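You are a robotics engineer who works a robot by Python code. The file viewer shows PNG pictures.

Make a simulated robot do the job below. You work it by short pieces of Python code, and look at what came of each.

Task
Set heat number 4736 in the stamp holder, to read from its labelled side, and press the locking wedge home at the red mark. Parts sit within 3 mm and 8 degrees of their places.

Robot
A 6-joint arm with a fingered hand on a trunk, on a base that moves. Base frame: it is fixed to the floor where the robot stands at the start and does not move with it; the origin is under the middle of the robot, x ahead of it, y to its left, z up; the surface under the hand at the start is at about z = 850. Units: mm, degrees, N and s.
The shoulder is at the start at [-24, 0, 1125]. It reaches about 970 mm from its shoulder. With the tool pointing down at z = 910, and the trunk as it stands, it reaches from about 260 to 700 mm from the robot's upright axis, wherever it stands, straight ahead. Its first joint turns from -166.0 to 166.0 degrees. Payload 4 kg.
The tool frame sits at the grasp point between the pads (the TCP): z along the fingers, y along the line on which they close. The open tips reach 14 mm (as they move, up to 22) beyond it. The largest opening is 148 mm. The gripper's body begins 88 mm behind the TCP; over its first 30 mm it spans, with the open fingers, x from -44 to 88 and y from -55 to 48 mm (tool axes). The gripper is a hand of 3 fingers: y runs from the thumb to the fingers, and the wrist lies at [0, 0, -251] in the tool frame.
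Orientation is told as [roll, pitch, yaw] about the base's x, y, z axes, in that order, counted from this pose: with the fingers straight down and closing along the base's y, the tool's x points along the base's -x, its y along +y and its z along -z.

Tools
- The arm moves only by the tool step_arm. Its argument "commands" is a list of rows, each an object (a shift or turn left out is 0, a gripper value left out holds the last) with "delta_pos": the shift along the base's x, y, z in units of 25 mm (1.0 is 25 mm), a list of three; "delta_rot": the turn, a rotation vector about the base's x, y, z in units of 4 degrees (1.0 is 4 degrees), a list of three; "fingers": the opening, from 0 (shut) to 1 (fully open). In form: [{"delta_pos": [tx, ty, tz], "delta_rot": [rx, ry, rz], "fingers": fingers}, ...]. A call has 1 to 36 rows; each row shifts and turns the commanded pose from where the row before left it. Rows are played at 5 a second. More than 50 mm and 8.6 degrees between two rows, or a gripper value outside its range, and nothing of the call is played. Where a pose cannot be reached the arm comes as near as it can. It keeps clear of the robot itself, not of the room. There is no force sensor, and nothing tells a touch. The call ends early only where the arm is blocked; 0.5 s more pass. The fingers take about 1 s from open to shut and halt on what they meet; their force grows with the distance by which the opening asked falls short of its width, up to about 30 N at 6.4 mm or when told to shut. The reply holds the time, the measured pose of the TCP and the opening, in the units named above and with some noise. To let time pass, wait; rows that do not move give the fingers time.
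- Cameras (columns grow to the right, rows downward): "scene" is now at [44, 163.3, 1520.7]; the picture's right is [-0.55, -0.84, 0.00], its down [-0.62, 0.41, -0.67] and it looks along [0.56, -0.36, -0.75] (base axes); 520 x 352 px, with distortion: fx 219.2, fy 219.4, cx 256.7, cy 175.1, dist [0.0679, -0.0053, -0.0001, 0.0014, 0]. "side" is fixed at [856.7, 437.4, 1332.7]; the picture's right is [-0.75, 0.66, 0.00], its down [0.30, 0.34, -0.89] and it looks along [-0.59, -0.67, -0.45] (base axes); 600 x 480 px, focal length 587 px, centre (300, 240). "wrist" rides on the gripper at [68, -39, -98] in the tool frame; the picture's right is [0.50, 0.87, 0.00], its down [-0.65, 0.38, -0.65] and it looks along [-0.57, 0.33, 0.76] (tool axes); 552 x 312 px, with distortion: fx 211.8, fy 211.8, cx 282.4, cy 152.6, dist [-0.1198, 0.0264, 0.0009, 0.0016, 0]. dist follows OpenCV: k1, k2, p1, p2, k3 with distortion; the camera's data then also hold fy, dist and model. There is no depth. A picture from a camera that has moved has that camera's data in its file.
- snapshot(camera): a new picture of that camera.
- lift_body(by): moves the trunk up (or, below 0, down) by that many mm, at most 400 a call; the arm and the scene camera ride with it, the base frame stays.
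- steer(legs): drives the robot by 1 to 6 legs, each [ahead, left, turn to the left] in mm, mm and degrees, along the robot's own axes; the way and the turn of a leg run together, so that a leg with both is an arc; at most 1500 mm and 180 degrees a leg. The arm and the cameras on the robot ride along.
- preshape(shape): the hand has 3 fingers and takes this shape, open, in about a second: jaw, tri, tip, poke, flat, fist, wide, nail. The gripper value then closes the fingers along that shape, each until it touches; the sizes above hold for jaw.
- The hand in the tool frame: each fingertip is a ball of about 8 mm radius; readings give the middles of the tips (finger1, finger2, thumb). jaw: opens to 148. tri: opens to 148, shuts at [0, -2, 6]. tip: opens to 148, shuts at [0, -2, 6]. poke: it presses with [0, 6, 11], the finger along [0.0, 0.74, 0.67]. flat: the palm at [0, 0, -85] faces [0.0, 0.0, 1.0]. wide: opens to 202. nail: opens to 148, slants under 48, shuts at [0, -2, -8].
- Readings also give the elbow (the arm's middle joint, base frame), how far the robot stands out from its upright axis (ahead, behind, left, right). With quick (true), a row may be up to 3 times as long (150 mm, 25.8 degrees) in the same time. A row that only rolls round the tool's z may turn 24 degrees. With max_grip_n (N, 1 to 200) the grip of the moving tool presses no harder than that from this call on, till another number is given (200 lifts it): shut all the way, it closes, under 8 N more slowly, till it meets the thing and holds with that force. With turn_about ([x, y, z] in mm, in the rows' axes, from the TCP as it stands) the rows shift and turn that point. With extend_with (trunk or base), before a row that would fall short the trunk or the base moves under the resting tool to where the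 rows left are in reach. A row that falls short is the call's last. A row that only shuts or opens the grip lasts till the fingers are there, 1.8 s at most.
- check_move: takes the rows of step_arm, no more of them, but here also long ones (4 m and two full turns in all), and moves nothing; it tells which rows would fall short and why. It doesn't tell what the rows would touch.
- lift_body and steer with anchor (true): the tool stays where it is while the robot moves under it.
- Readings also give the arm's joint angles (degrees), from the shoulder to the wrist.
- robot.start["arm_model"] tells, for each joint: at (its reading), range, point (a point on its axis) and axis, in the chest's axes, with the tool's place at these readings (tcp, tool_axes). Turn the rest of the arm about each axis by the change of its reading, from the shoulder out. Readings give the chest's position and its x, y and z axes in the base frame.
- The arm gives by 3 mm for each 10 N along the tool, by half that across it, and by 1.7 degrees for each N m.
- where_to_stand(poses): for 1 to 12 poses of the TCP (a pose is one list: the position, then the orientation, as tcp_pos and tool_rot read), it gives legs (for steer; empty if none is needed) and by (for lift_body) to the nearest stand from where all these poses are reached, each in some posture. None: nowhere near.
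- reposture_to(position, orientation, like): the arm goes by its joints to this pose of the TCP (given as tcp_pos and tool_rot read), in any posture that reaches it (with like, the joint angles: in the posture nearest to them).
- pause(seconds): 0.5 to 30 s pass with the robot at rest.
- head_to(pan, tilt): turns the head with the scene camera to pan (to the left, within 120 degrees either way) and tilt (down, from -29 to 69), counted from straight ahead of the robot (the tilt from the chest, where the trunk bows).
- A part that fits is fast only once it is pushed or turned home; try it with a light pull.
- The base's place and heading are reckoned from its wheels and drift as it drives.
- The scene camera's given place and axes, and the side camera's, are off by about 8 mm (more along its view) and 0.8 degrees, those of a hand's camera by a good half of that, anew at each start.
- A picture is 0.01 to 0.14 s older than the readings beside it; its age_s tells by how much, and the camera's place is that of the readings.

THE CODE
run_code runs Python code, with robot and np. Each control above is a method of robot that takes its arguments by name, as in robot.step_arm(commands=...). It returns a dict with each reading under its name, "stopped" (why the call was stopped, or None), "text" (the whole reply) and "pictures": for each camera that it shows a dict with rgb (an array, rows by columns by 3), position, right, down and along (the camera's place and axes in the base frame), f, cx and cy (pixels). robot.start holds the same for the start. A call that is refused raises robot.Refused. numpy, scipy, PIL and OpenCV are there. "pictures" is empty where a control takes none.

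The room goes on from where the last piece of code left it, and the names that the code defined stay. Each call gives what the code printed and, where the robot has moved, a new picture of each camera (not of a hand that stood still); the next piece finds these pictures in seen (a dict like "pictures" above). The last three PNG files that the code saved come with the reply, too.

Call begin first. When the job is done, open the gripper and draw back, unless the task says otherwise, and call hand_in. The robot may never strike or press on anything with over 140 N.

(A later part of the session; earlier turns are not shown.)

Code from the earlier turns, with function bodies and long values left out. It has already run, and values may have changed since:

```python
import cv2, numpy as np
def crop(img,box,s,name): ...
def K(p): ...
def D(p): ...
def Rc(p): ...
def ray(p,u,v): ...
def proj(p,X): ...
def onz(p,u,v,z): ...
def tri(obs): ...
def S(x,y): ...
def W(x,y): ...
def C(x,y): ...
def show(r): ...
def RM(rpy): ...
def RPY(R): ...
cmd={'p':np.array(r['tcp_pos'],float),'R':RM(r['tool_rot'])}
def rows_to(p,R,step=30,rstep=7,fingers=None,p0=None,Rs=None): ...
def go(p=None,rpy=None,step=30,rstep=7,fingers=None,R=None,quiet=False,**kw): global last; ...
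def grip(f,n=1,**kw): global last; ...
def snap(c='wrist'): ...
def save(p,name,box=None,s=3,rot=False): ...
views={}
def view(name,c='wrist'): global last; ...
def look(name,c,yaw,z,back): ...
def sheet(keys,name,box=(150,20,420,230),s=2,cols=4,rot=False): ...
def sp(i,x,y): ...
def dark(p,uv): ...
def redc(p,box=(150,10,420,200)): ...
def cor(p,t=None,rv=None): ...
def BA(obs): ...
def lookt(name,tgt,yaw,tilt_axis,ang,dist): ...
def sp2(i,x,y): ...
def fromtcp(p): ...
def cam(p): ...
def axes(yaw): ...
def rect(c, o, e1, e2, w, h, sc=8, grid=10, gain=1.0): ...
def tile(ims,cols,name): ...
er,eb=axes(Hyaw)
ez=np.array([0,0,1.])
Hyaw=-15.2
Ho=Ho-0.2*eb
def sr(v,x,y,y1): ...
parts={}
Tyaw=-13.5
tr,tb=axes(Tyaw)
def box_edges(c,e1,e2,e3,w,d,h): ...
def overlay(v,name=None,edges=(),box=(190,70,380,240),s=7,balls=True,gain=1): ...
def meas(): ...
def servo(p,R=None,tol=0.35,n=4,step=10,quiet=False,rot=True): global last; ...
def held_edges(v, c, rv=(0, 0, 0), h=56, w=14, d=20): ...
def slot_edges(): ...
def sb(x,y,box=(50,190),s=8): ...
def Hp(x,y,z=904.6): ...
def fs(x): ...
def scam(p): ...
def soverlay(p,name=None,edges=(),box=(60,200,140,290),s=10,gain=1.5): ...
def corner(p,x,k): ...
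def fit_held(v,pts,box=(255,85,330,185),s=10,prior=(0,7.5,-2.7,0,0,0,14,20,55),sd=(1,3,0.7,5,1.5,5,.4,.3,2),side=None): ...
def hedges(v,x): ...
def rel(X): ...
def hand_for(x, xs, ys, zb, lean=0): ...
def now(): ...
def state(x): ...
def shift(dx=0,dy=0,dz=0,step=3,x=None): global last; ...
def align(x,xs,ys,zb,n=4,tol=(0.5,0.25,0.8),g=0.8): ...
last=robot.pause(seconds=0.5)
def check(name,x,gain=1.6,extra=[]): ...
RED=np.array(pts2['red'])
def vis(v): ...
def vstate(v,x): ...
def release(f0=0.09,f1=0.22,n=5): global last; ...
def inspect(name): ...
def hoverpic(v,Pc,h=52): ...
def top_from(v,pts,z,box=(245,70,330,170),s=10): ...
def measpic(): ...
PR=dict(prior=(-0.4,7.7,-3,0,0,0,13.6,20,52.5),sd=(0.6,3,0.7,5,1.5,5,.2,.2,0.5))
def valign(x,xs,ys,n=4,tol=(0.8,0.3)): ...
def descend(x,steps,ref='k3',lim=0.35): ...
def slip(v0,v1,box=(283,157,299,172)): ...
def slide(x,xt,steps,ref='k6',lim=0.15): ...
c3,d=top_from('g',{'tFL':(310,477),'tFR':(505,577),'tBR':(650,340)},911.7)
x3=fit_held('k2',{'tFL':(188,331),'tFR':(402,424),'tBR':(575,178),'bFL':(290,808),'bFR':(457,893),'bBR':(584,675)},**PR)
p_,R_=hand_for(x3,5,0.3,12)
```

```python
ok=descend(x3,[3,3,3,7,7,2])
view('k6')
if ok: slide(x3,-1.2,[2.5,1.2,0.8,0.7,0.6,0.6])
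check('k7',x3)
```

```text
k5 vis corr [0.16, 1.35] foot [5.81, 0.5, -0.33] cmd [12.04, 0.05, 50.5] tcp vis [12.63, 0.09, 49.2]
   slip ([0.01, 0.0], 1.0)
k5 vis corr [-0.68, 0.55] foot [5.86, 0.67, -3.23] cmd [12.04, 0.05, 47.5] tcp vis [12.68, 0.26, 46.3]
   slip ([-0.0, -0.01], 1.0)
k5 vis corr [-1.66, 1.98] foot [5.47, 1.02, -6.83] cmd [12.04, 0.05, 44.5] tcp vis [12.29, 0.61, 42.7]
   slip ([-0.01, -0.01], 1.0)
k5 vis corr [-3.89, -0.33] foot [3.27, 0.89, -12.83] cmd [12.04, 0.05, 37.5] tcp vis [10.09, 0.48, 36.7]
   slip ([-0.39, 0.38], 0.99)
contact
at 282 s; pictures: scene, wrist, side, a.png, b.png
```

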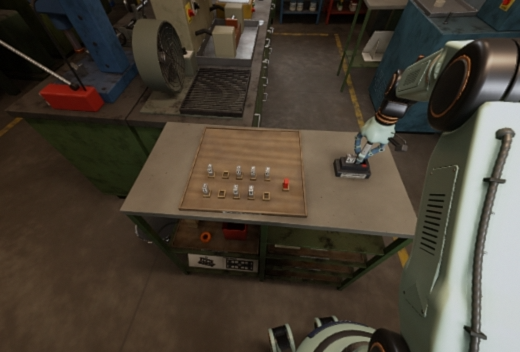

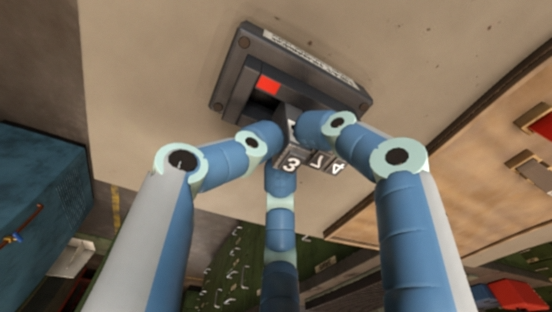

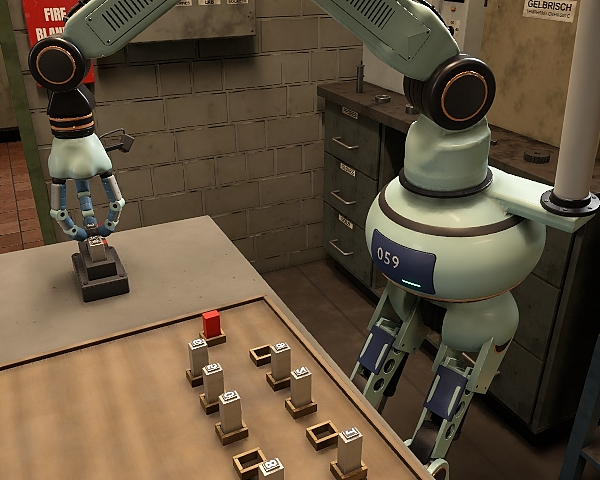

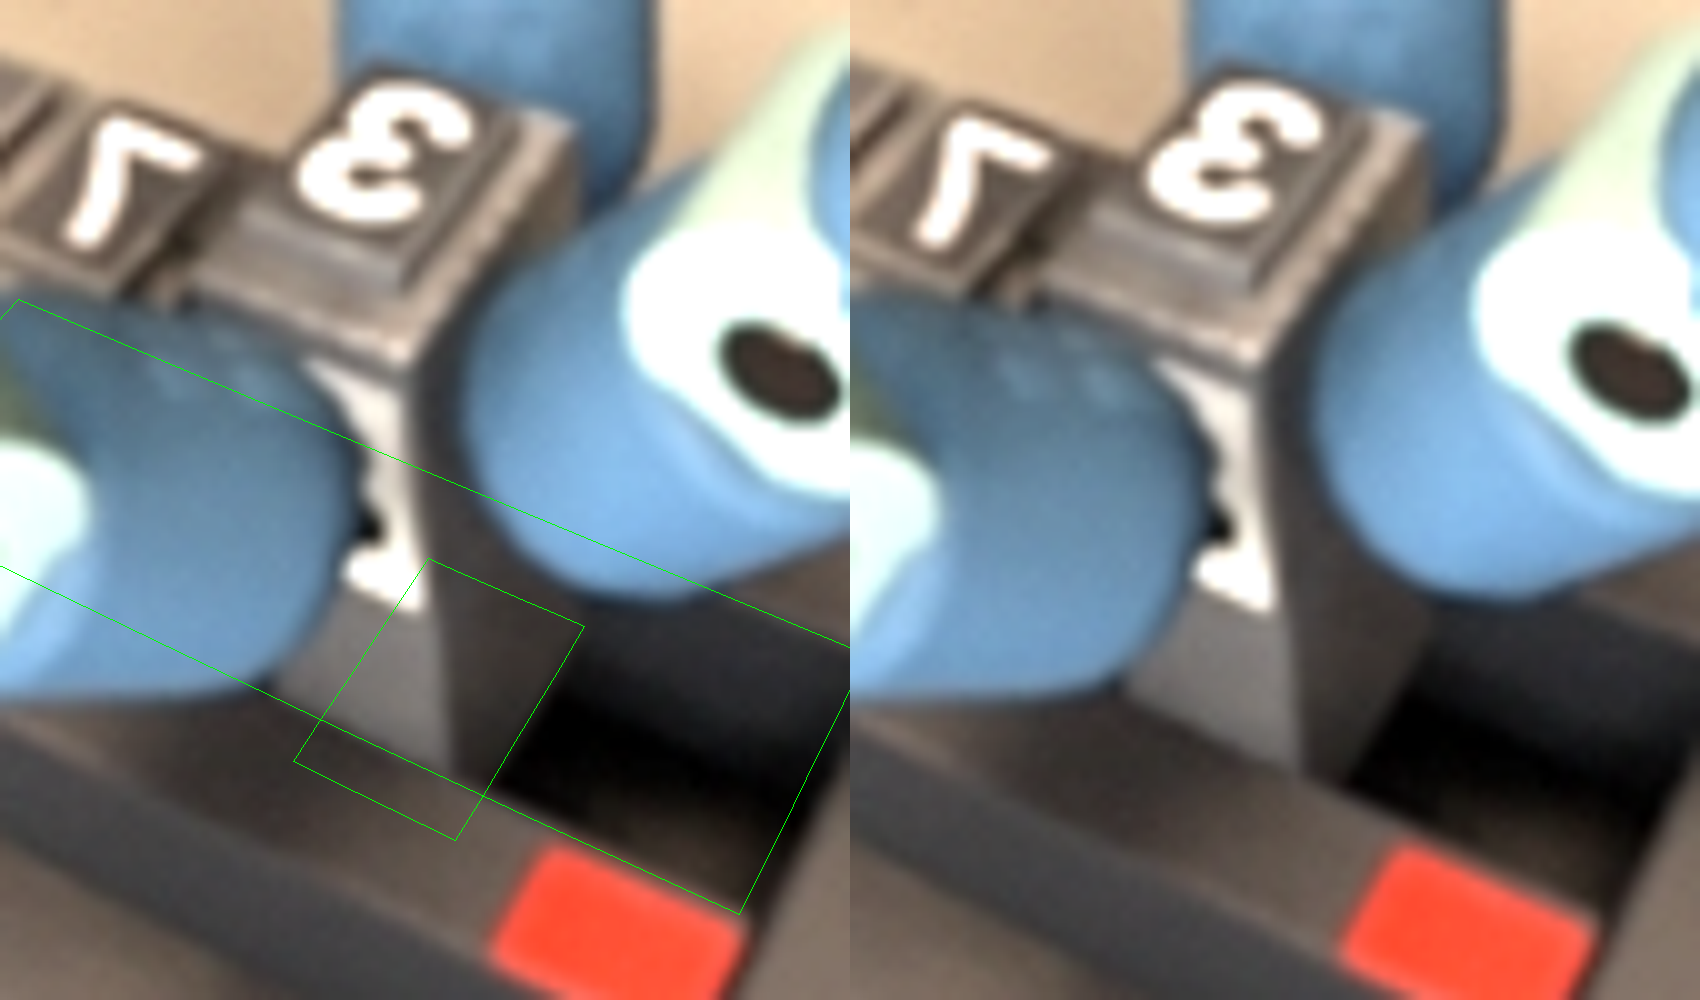

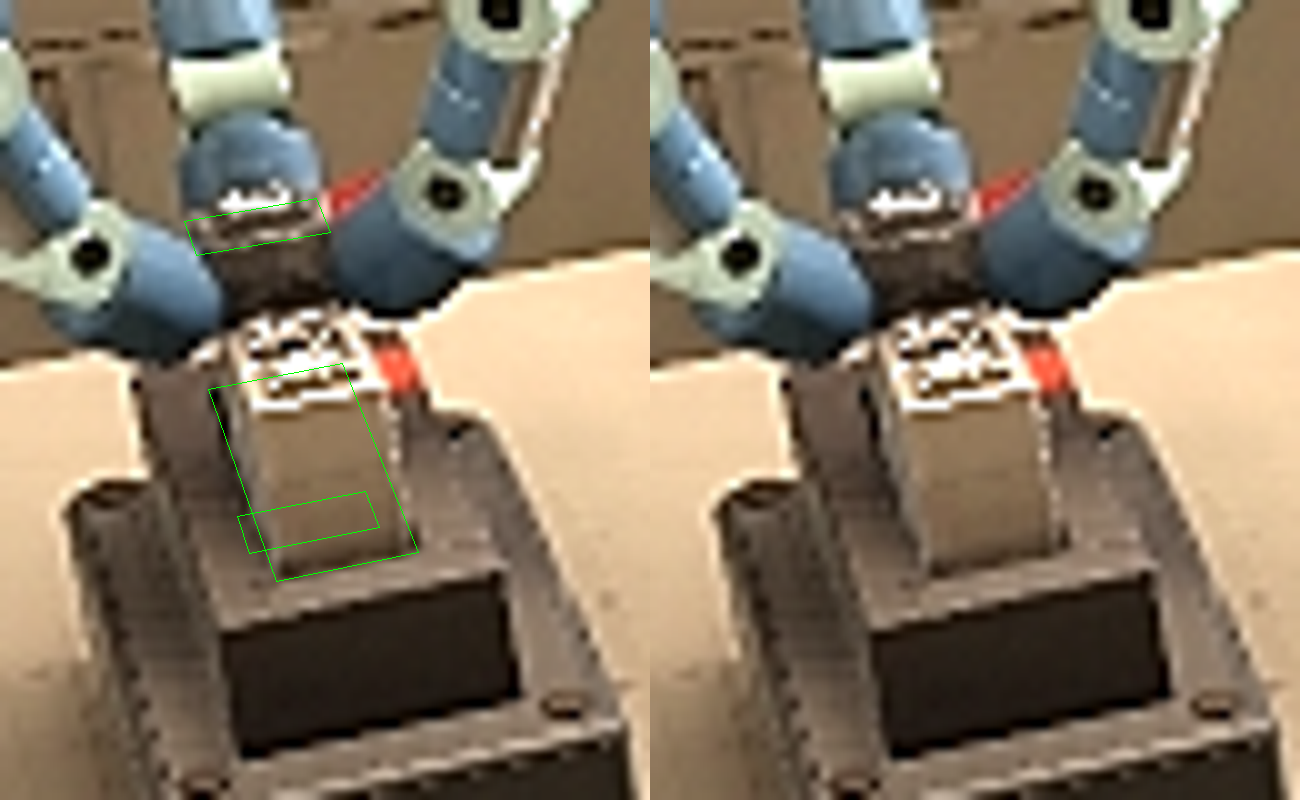

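```python
def redc(p,box=(150,10,420,200)):
    g=p['rgb'].astype(float); s=g[...,0]-(g[...,1]+g[...,2])/2
    m=np.zeros_like(s)
    u,v=proj(cam(p),RED)[0].round().astype(int); m[max(v-22,0):v+22,u-24:u+24]=1
    pk=np.percentile((s*m)[s*m>80],80)
    n,lab,stt,cen=cv2.connectedComponentsWithStats((s*m>pk*.55).astype(np.uint8))
    k=1+np.argmin(np.linalg.norm(cen[1:]-[u,v],axis=1)); mm=cv2.dilate((lab==k).astype(np.uint8),np.ones((5,5)))
    w=np.clip((s-pk*.25)/(pk*.55),0,1)*mm; yy,xx=np.mgrid[:s.shape[0],:s.shape[1]]
    return np.array([(w*xx).sum()/w.sum(),(w*yy).sum()/w.sum()])
vstate('k3',x3); vstate('k7',x3)
shift(dy=-0.4); view('k6')
ok=descend(x3,[3,3,3],ref='k6',lim=0.5)
check('k6',x3)
```

```text
k3 vis corr [-1.28, 0.57] foot [5.64, 1.21, 2.37] cmd [12.04, 0.05, 37.5] tcp vis [12.45, 0.8, 51.9]
k7 vis corr [-1.23, -0.12] foot [5.93, 1.11, -12.83] cmd [12.04, 0.05, 37.5] tcp vis [12.75, 0.7, 36.7]
k5 vis corr [-0.8, 0.0] foot [6.07, 0.42, -15.93] cmd [12.04, -0.35, 34.5] tcp vis [12.89, 0.01, 33.6]
   slip ([-0.04, 0.04], 1.0)
k5 vis corr [0.82, 1.1] foot [6.14, 0.37, -18.63] cmd [12.04, -0.35, 31.5] tcp vis [12.95, -0.04, 30.9]
   slip ([-0.07, 0.08], 1.0)
k5 vis corr [-0.61, 1.87] foot [5.92, 0.86, -22.13] cmd [12.04, -0.35, 28.5] tcp vis [12.74, 0.44, 27.4]
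   slip ([-0.06, 0.07], 1.0)
at 289 s; pictures: scene, wrist, side, a.png, b.png
```

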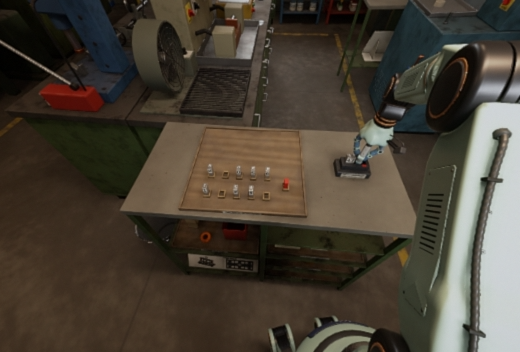

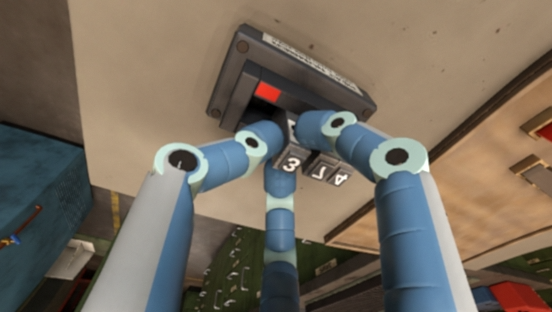

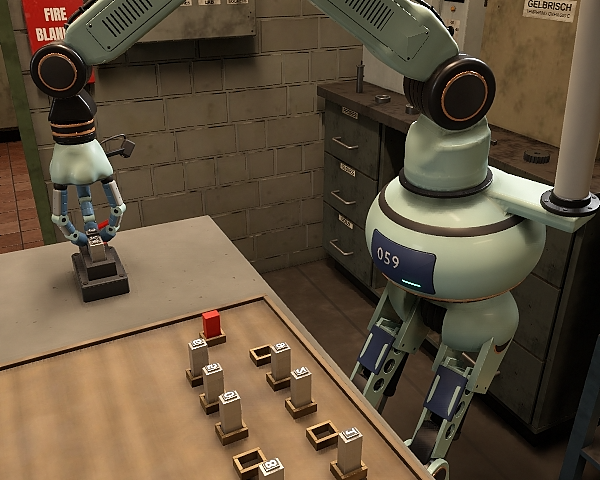

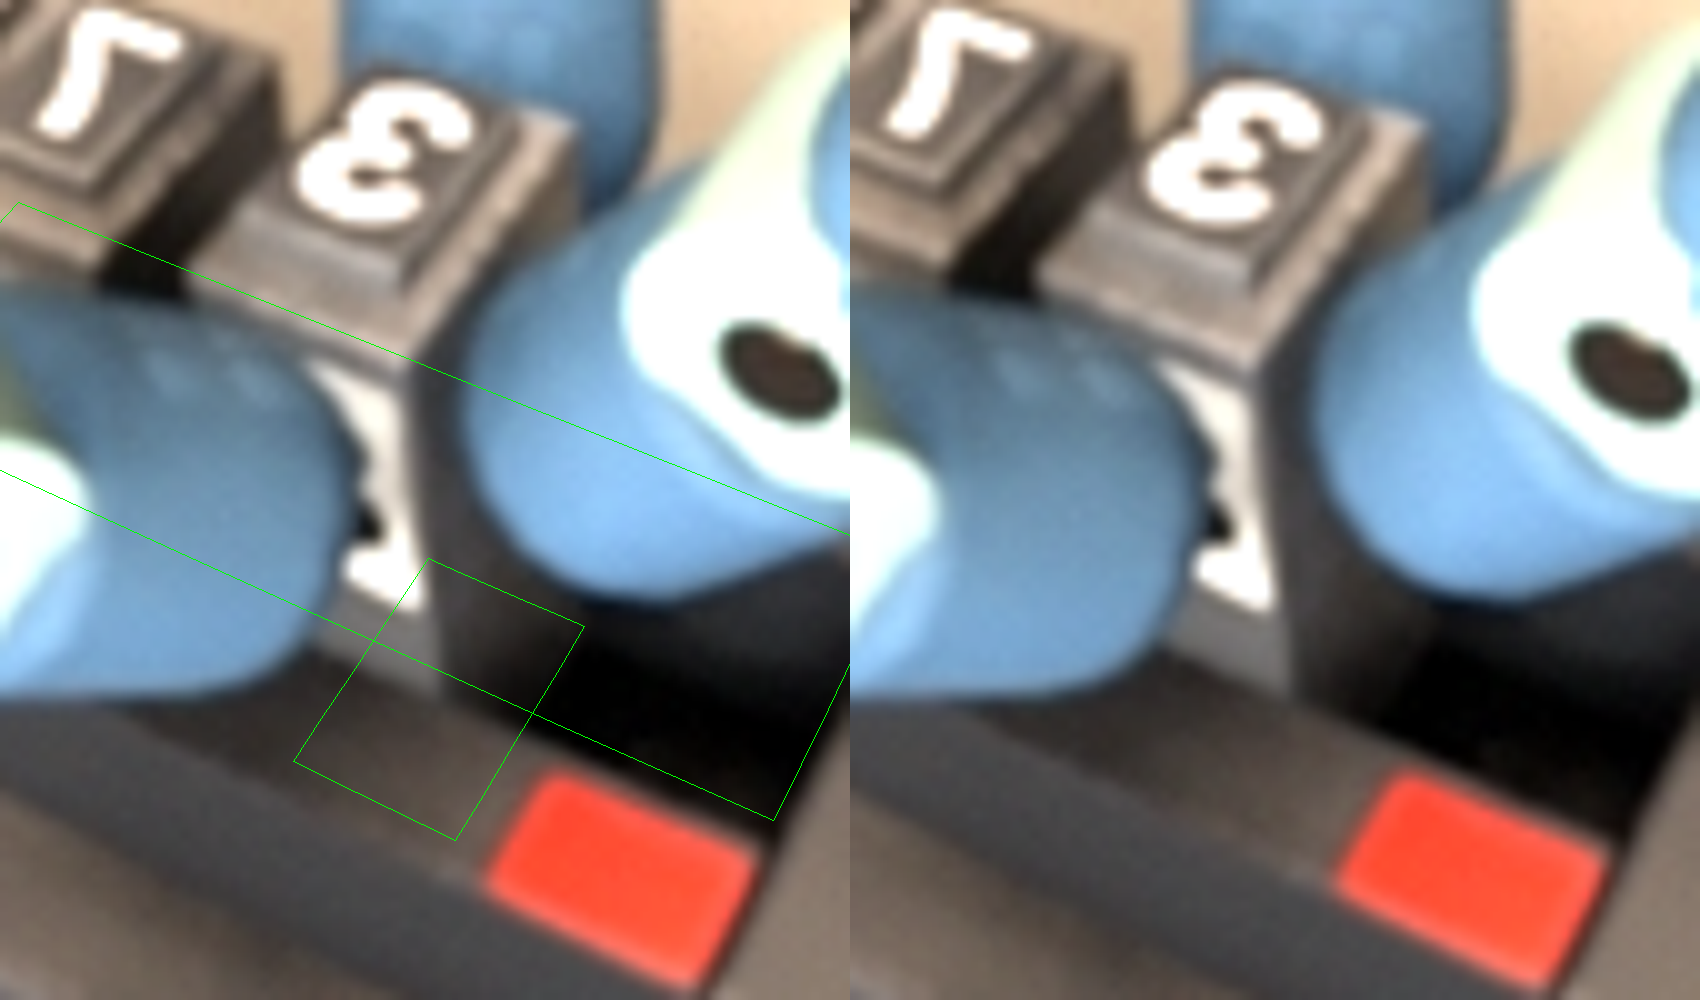

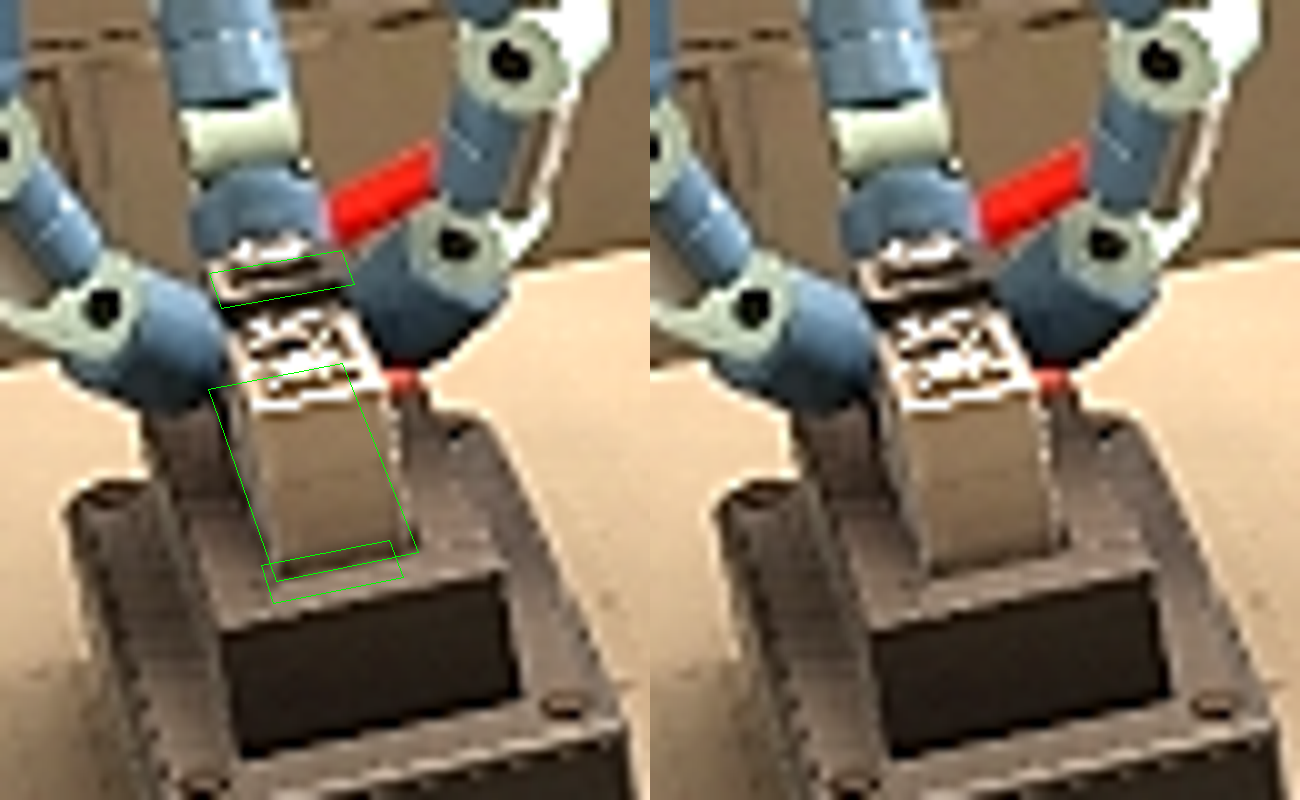

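```python
slide(x3,-1.0,[3,2,1,0.7,0.6,0.6],lim=0.3)
check('k7',x3)
```

```text
k5 vis corr [-0.91, 1.01] foot [2.53, 0.29, -21.43] cmd [9.04, -0.35, 28.5] tcp vis [9.35, -0.13, 28.1]
   slip ([-0.02, 0.01], 0.98)
k5 vis corr [-0.41, 1.33] foot [0.34, 0.61, -22.13] cmd [7.04, -0.35, 28.5] tcp vis [7.16, 0.19, 27.4]
   slip ([-0.18, -0.35], 0.98)
contact
at 294 s; pictures: scene, wrist, side, a.png, b.png
```

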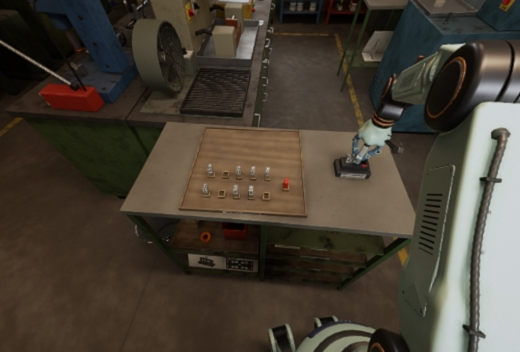

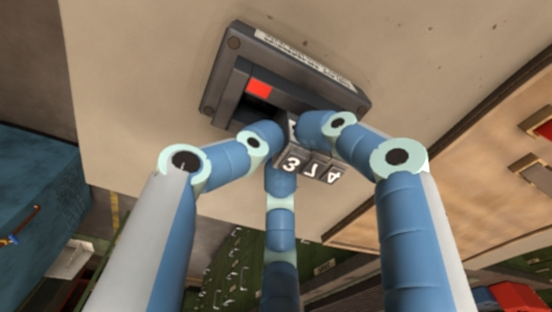

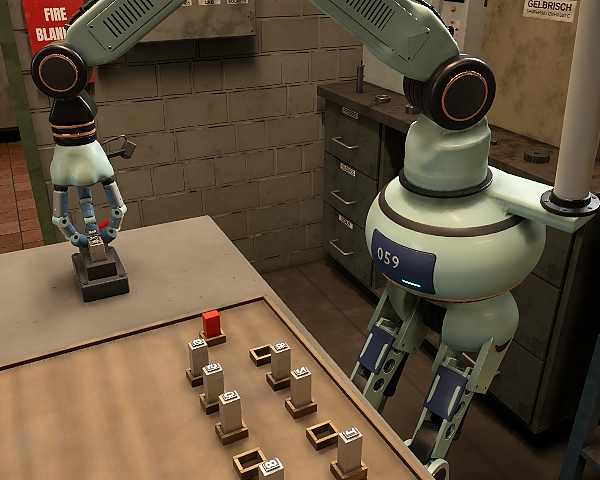

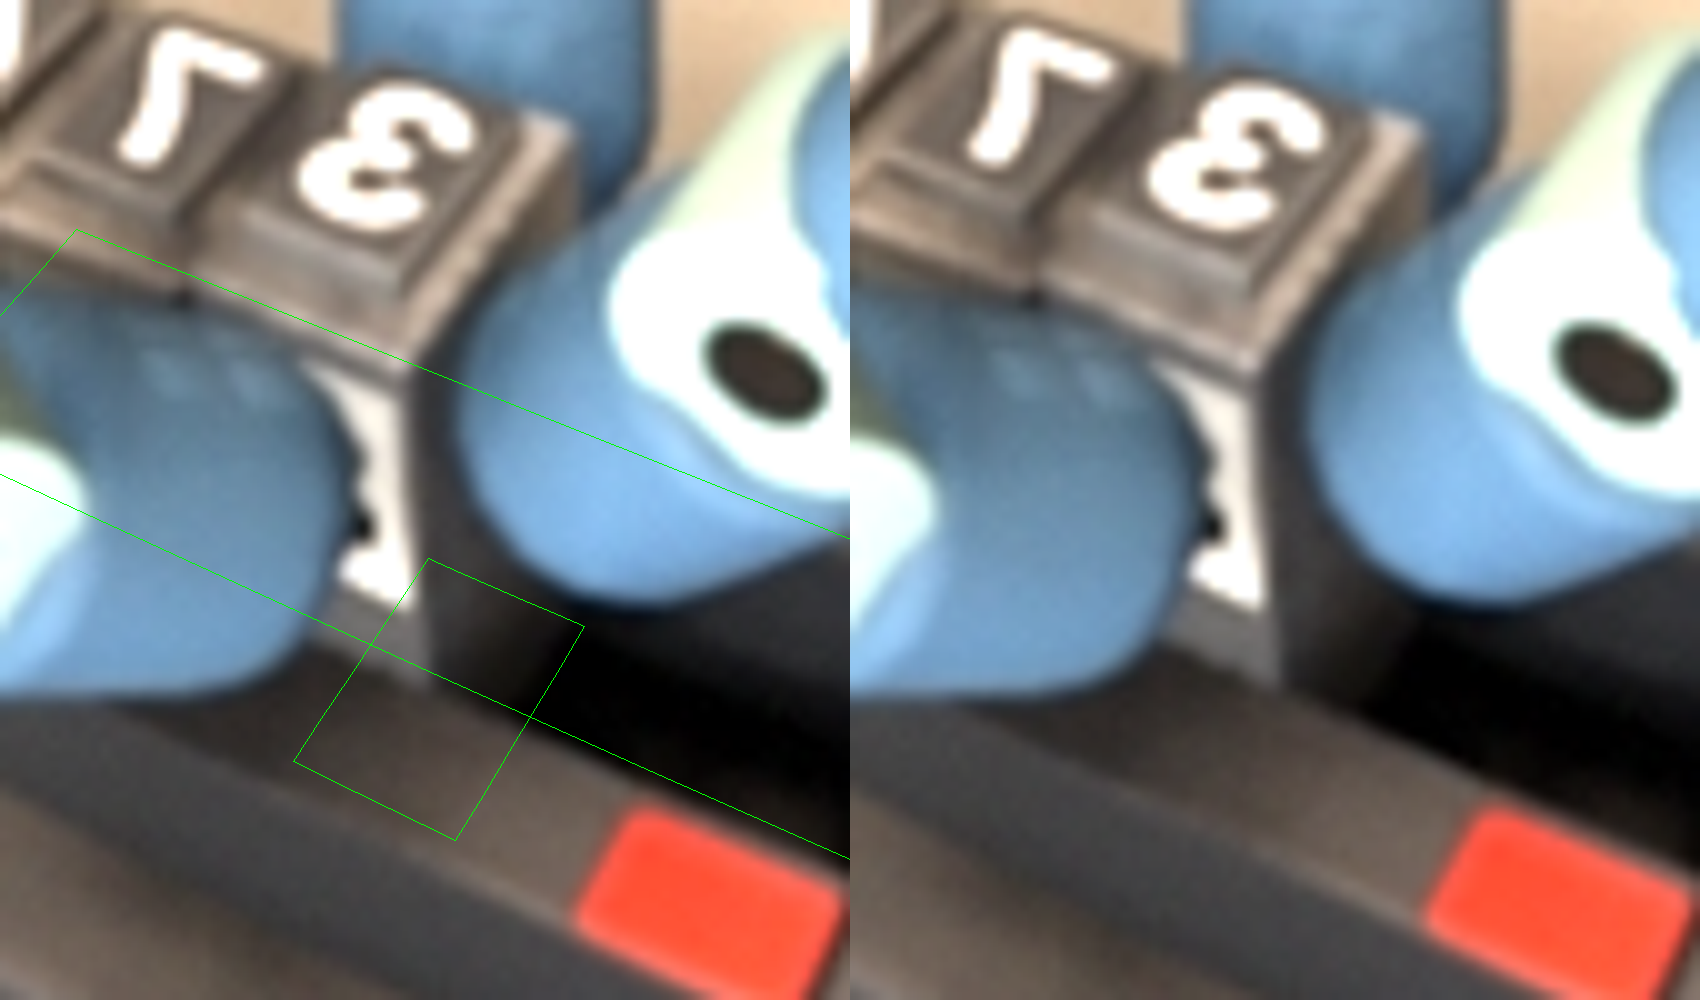

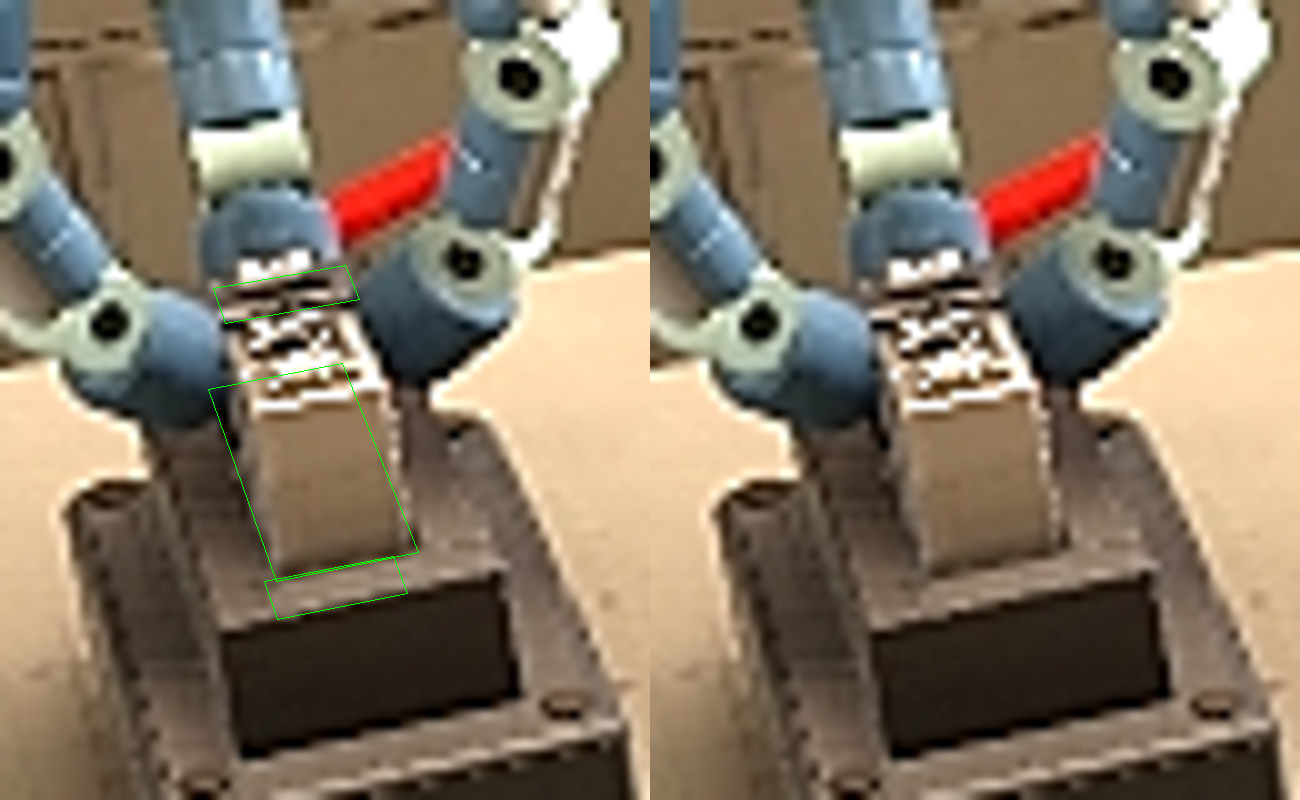

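```python
shift(dx=-0.8,step=1); view('k7'); vstate('k7',x3)
descend(x3,[1.5,1.2],ref='k7',lim=0.4)
release()
go(cmd['p']+ez*35,step=5)
grip(0.6)
c=inspect('i3')
tile([rect(c,Hp(0,-9.5,915),er,ez,100,50,sc=12,gain=1.1),rect(c,Hp(0,0,933),er,eb,100,50,sc=12,gain=1.1)],1,'a.png')
```

```text
k7 vis corr [-0.41, 1.34] foot [0.35, 0.61, -22.13] cmd [6.24, -0.35, 28.5] tcp vis [7.17, 0.2, 27.4]
k5 vis corr [-1.42, 0.42] foot [-0.61, 0.64, -23.63] cmd [6.24, -0.35, 27.0] tcp vis [6.21, 0.23, 25.9]
   slip ([0.09, 0.03], 1.0)
k5 vis corr [-0.79, 1.02] foot [-0.35, -0.1, -23.23] cmd [6.24, -0.35, 25.8] tcp vis [6.47, -0.51, 26.3]
   slip ([0.08, 0.04], 1.0)
released 32.0 [[20.8, 12.0, 5.0], [-19.7, 11.5, 5.8], [0.1, -24.0, 6.2]]
cmd [ 552.3 -400.4  965.4] [  2.6   0.3 -16.3] meas [551.8, -401.1, 965.2] [2.4, 0.2, -16.6] grip 32.0
grip 0.6 87.9 [[45.1, 26.0, 6.2], [-45.2, 26.1, 6.0], [-0.9, -51.3, 6.3]] [551.9, -401.0, 965.1] [2.4, 0.2, -16.6]
cmd [ 539.8 -390.6  966.6] [  0.    0.  -45.2] meas [540.2, -389.8, 964.5] [-0.2, -0.3, -45.6] grip 88.2
vis [-0.8 -1.7  0. ]
at 305 s; pictures: scene, wrist, side, a.png
```

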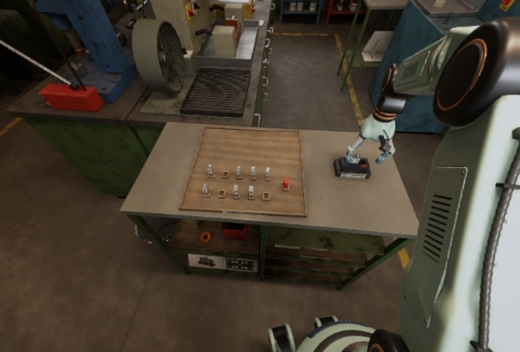

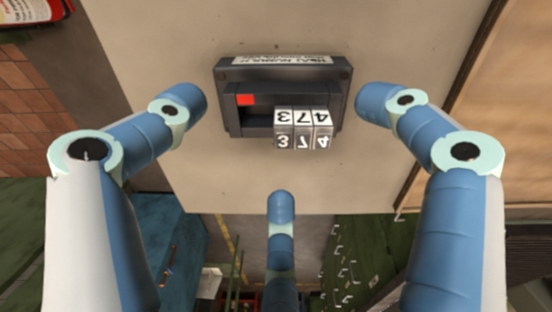

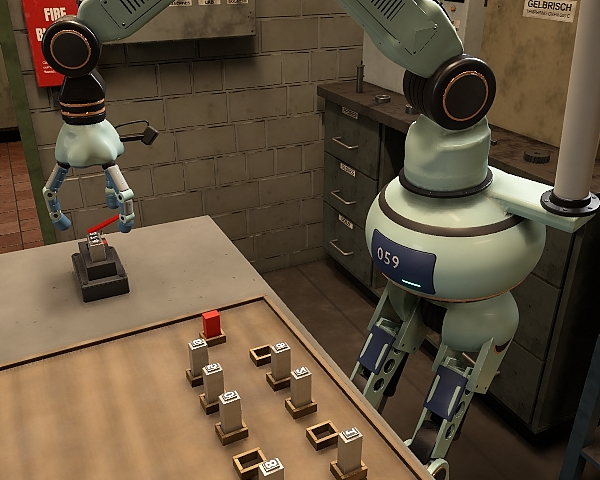

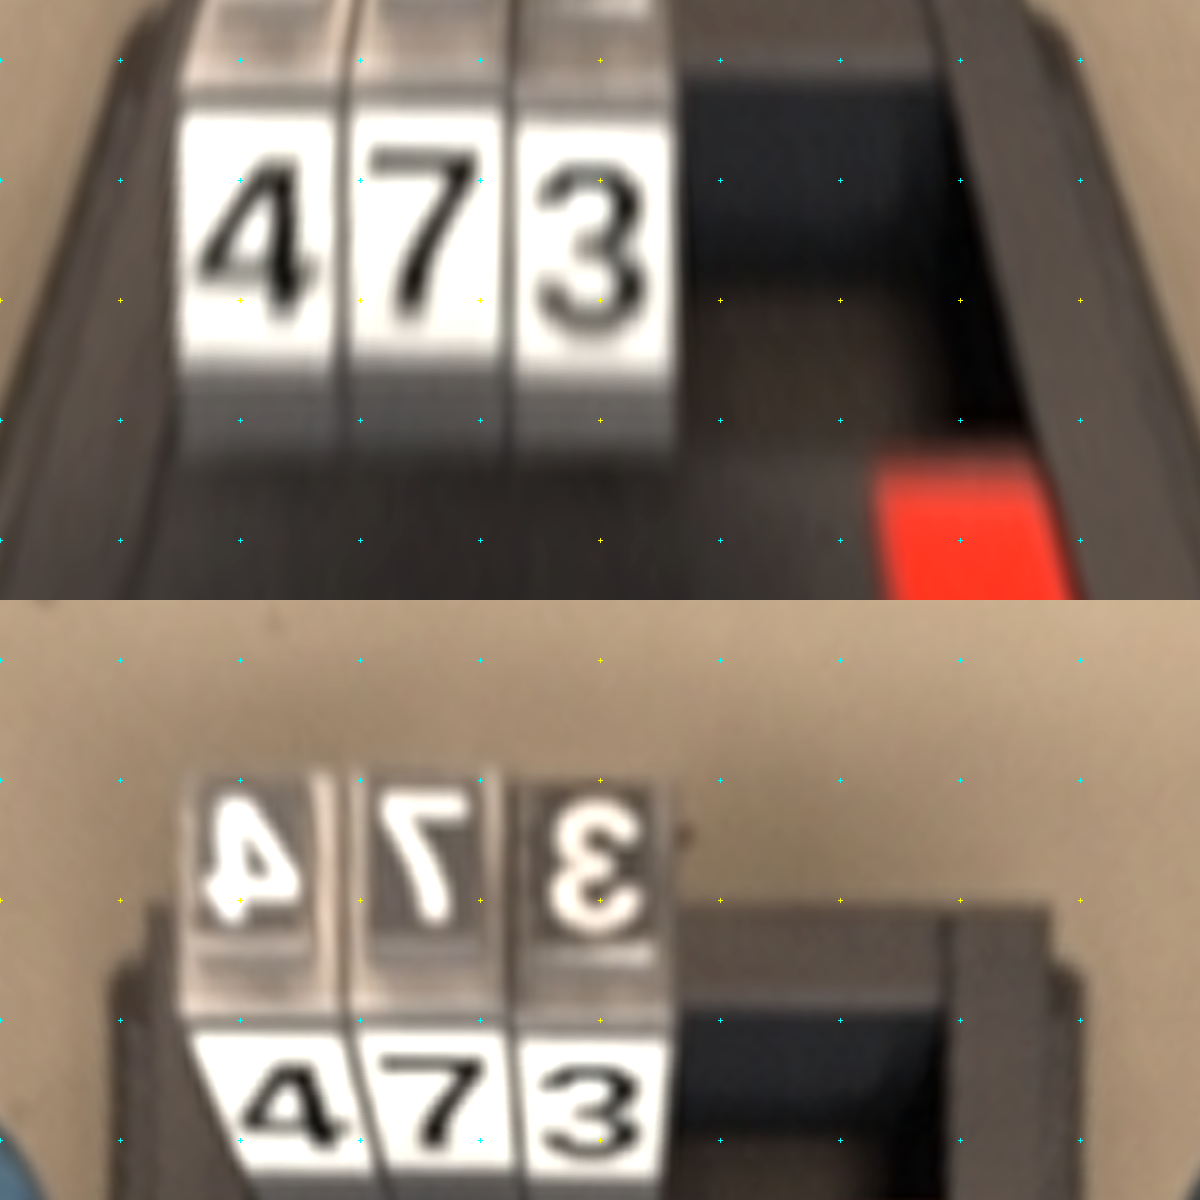

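```python
go(cmd['p']+ez*25)
P6=parts['6'].copy(); P6[2]=911.7
go(P6+ez*75,[0,0,Tyaw],fingers=0.23,step=35)
go(P6+ez*21+np.array([0.5,0.3,1]),step=8)
view('g'); print(last['fingertips'])
hoverpic('g',P6)
```

```text
cmd [ 539.8 -390.6  991.6] [  0.    0.  -45.2] meas [537.4, -391.9, 989.0] [-0.1, -0.3, -45.5] grip 88.2
cmd [567.7 -73.5 986.7] [  0.    0.  -13.5] meas [567.4, -74.0, 983.9] [-0.3, -0.1, -13.7] grip 33.4
cmd [568.2 -73.2 933.7] [  0.    0.  -13.5] meas [567.3, -74.0, 931.5] [0.0, 0.0, -13.8] grip 33.4
[[21.2, 12.9, 6.6], [-21.9, 12.0, 6.2], [0.7, -24.9, 6.4]]
at 310 s; pictures: scene, wrist, side, a.png
```

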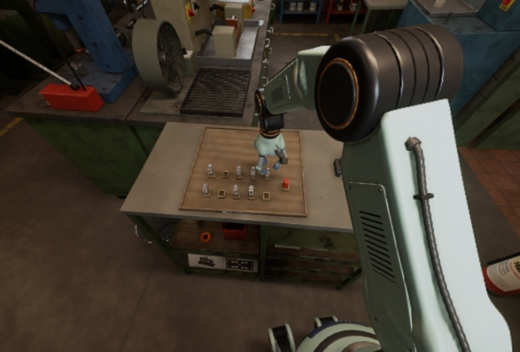

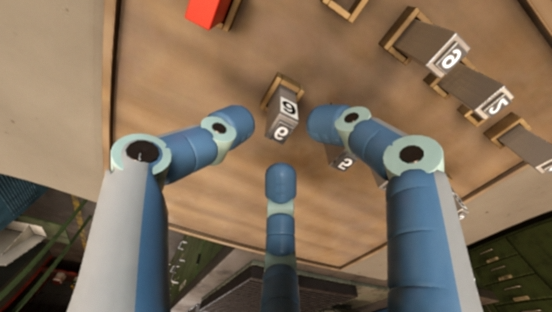

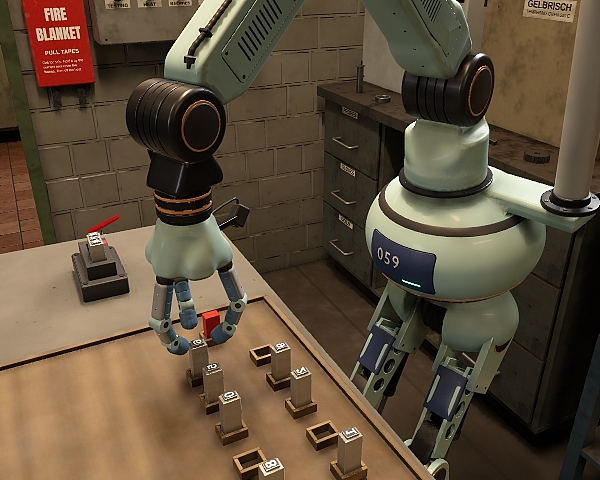

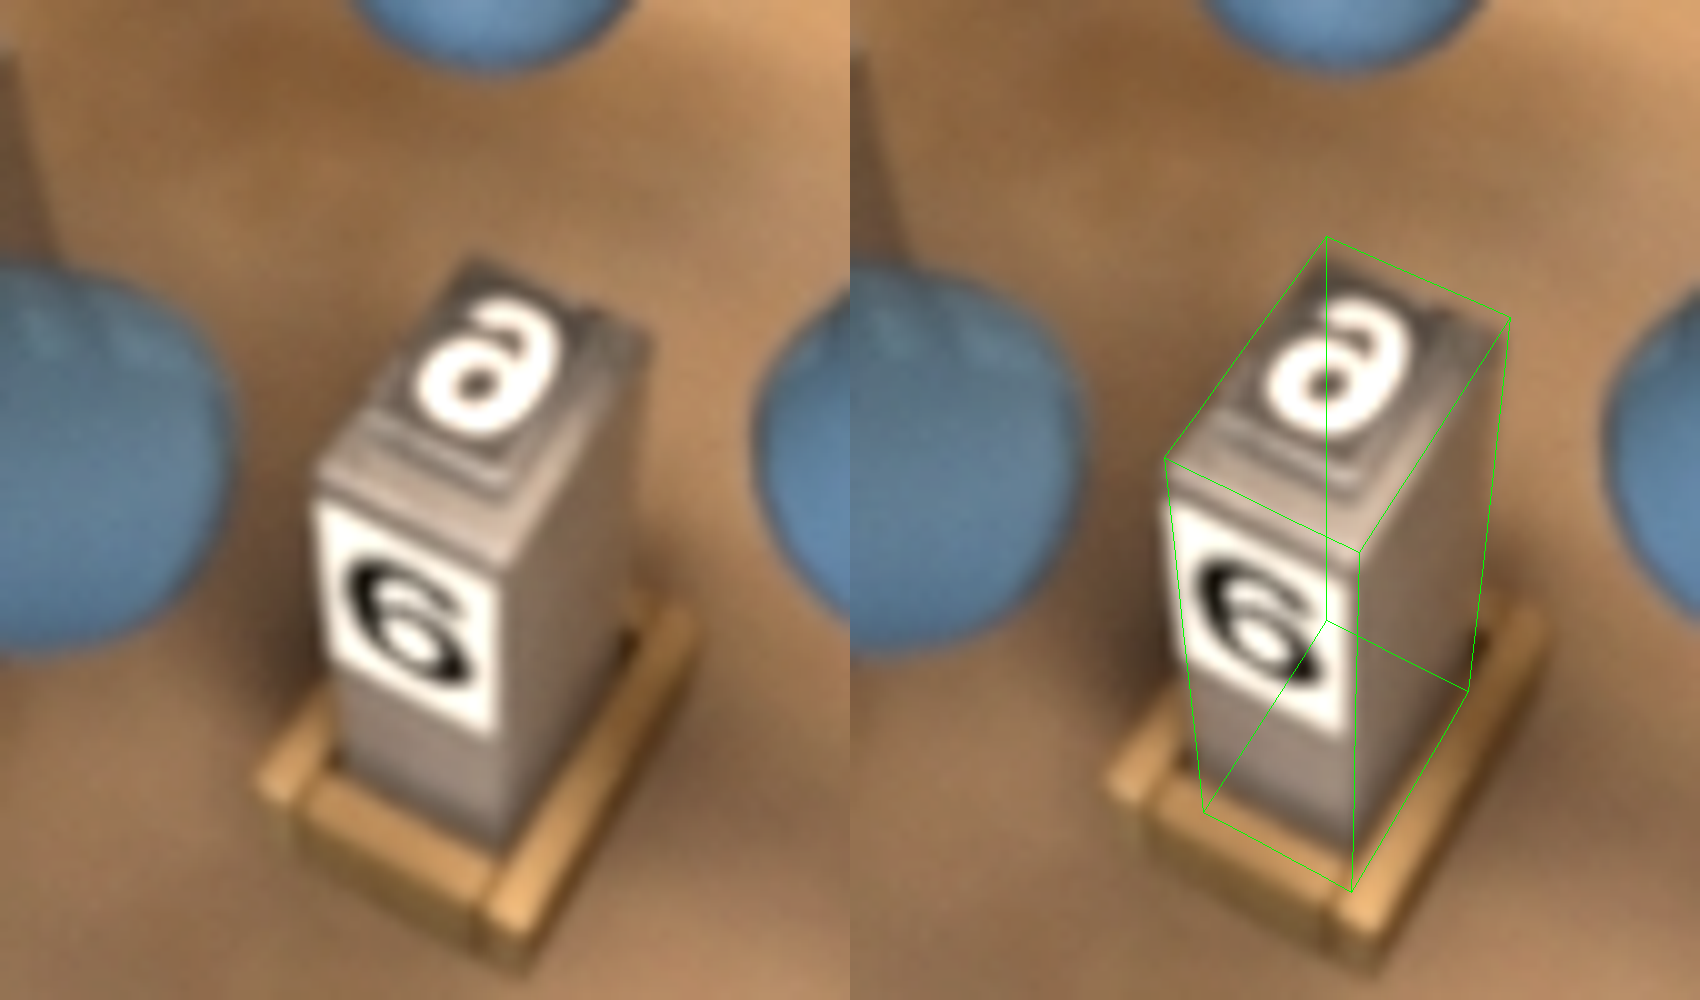

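```python
c6,d=top_from('g',{'tFL':(313,472),'tFR':(507,572),'tBR':(652,337)},views['g']['tcp'][2]-21.2)
go(cmd['p']+np.r_[d[:2],0]+tr*5.3,step=2); go(cmd['p']+ez*(d[2]-2.3),step=4)
view('g1')
grip(0,max_grip_n=7); view('g2'); print(last['fingertips'])
tile([overlay(k,None,box_edges(c6,tr,tb,ez,13.6,20,52)[:4],box=(200,60,340,190),s=5,balls=False) for k in ('g1','g2')],2,'c.png')
t=np.array(last['fingertips']); assert 14<t[0,0]<17.5 and 14<-t[1,0]<17.5
go(cmd['p']+ez*20,step=4); go(cmd['p']+ez*68,step=12)
view('g3'); print(slip('g2','g3'))
go([525,-300,1002],[0,0,Hyaw],step=25)
view('k1'); views['k1s']=snap('side')
go(Ho+er*(29)+ez*97,step=15); go(Ho+er*(29)+ez*68,step=8)
view('k2'); views['k2s']=snap('side'); print(slip('g2','k2'))
measpic()
```

```text
centre [567.2 -73.4 910.3] rel tcp right,back,up [-0.45, -0.26, -21.2] spread [0.2 0.1 0. ]
cmd [566.8 -77.8 933.7] [  0.    0.  -13.5] meas [567.2, -79.4, 932.4] [0.0, -0.1, -13.8] grip 33.4
cmd [566.8 -77.8 910.2] [  0.    0.  -13.5] meas [567.0, -78.7, 908.7] [0.0, 0.0, -13.8] grip 33.4
grip 0 12.4 [[16.3, 9.9, 5.7], [-16.0, 7.8, 6.3], [0.3, -6.2, 4.5]] [567.0, -78.7, 908.5] [0.0, 0.0, -13.8]
[[16.3, 9.9, 5.7], [-16.0, 7.8, 6.3], [-0.1, -8.2, 5.3]]
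cmd [566.8 -77.8 930.2] [  0.    0.  -13.5] meas [566.1, -79.9, 927.8] [0.0, -0.1, -13.8] grip 12.5
cmd [566.8 -77.8 998.2] [  0.    0.  -13.5] meas [566.8, -79.0, 995.9] [0.0, -0.1, -13.8] grip 12.5
([0.34, 0.61], 0.97)
cmd [ 525. -300. 1002.] [  0.    0.  -15.2] meas [523.2, -301.1, 1002.1] [-0.3, -0.2, -15.4] grip 10.7
cmd [ 546.7 -422.5 1001.6] [  0.    0.  -15.2] meas [546.5, -424.3, 1000.4] [-0.3, -0.2, -15.3] grip 11.6
cmd [ 546.7 -422.5  972.6] [  0.    0.  -15.2] meas [546.8, -424.1, 972.3] [-0.3, -0.2, -15.3] grip 11.6
([1.02, 0.67], 0.98)
at 326 s; pictures: scene, wrist, side, c.png, a.png, b.png
```

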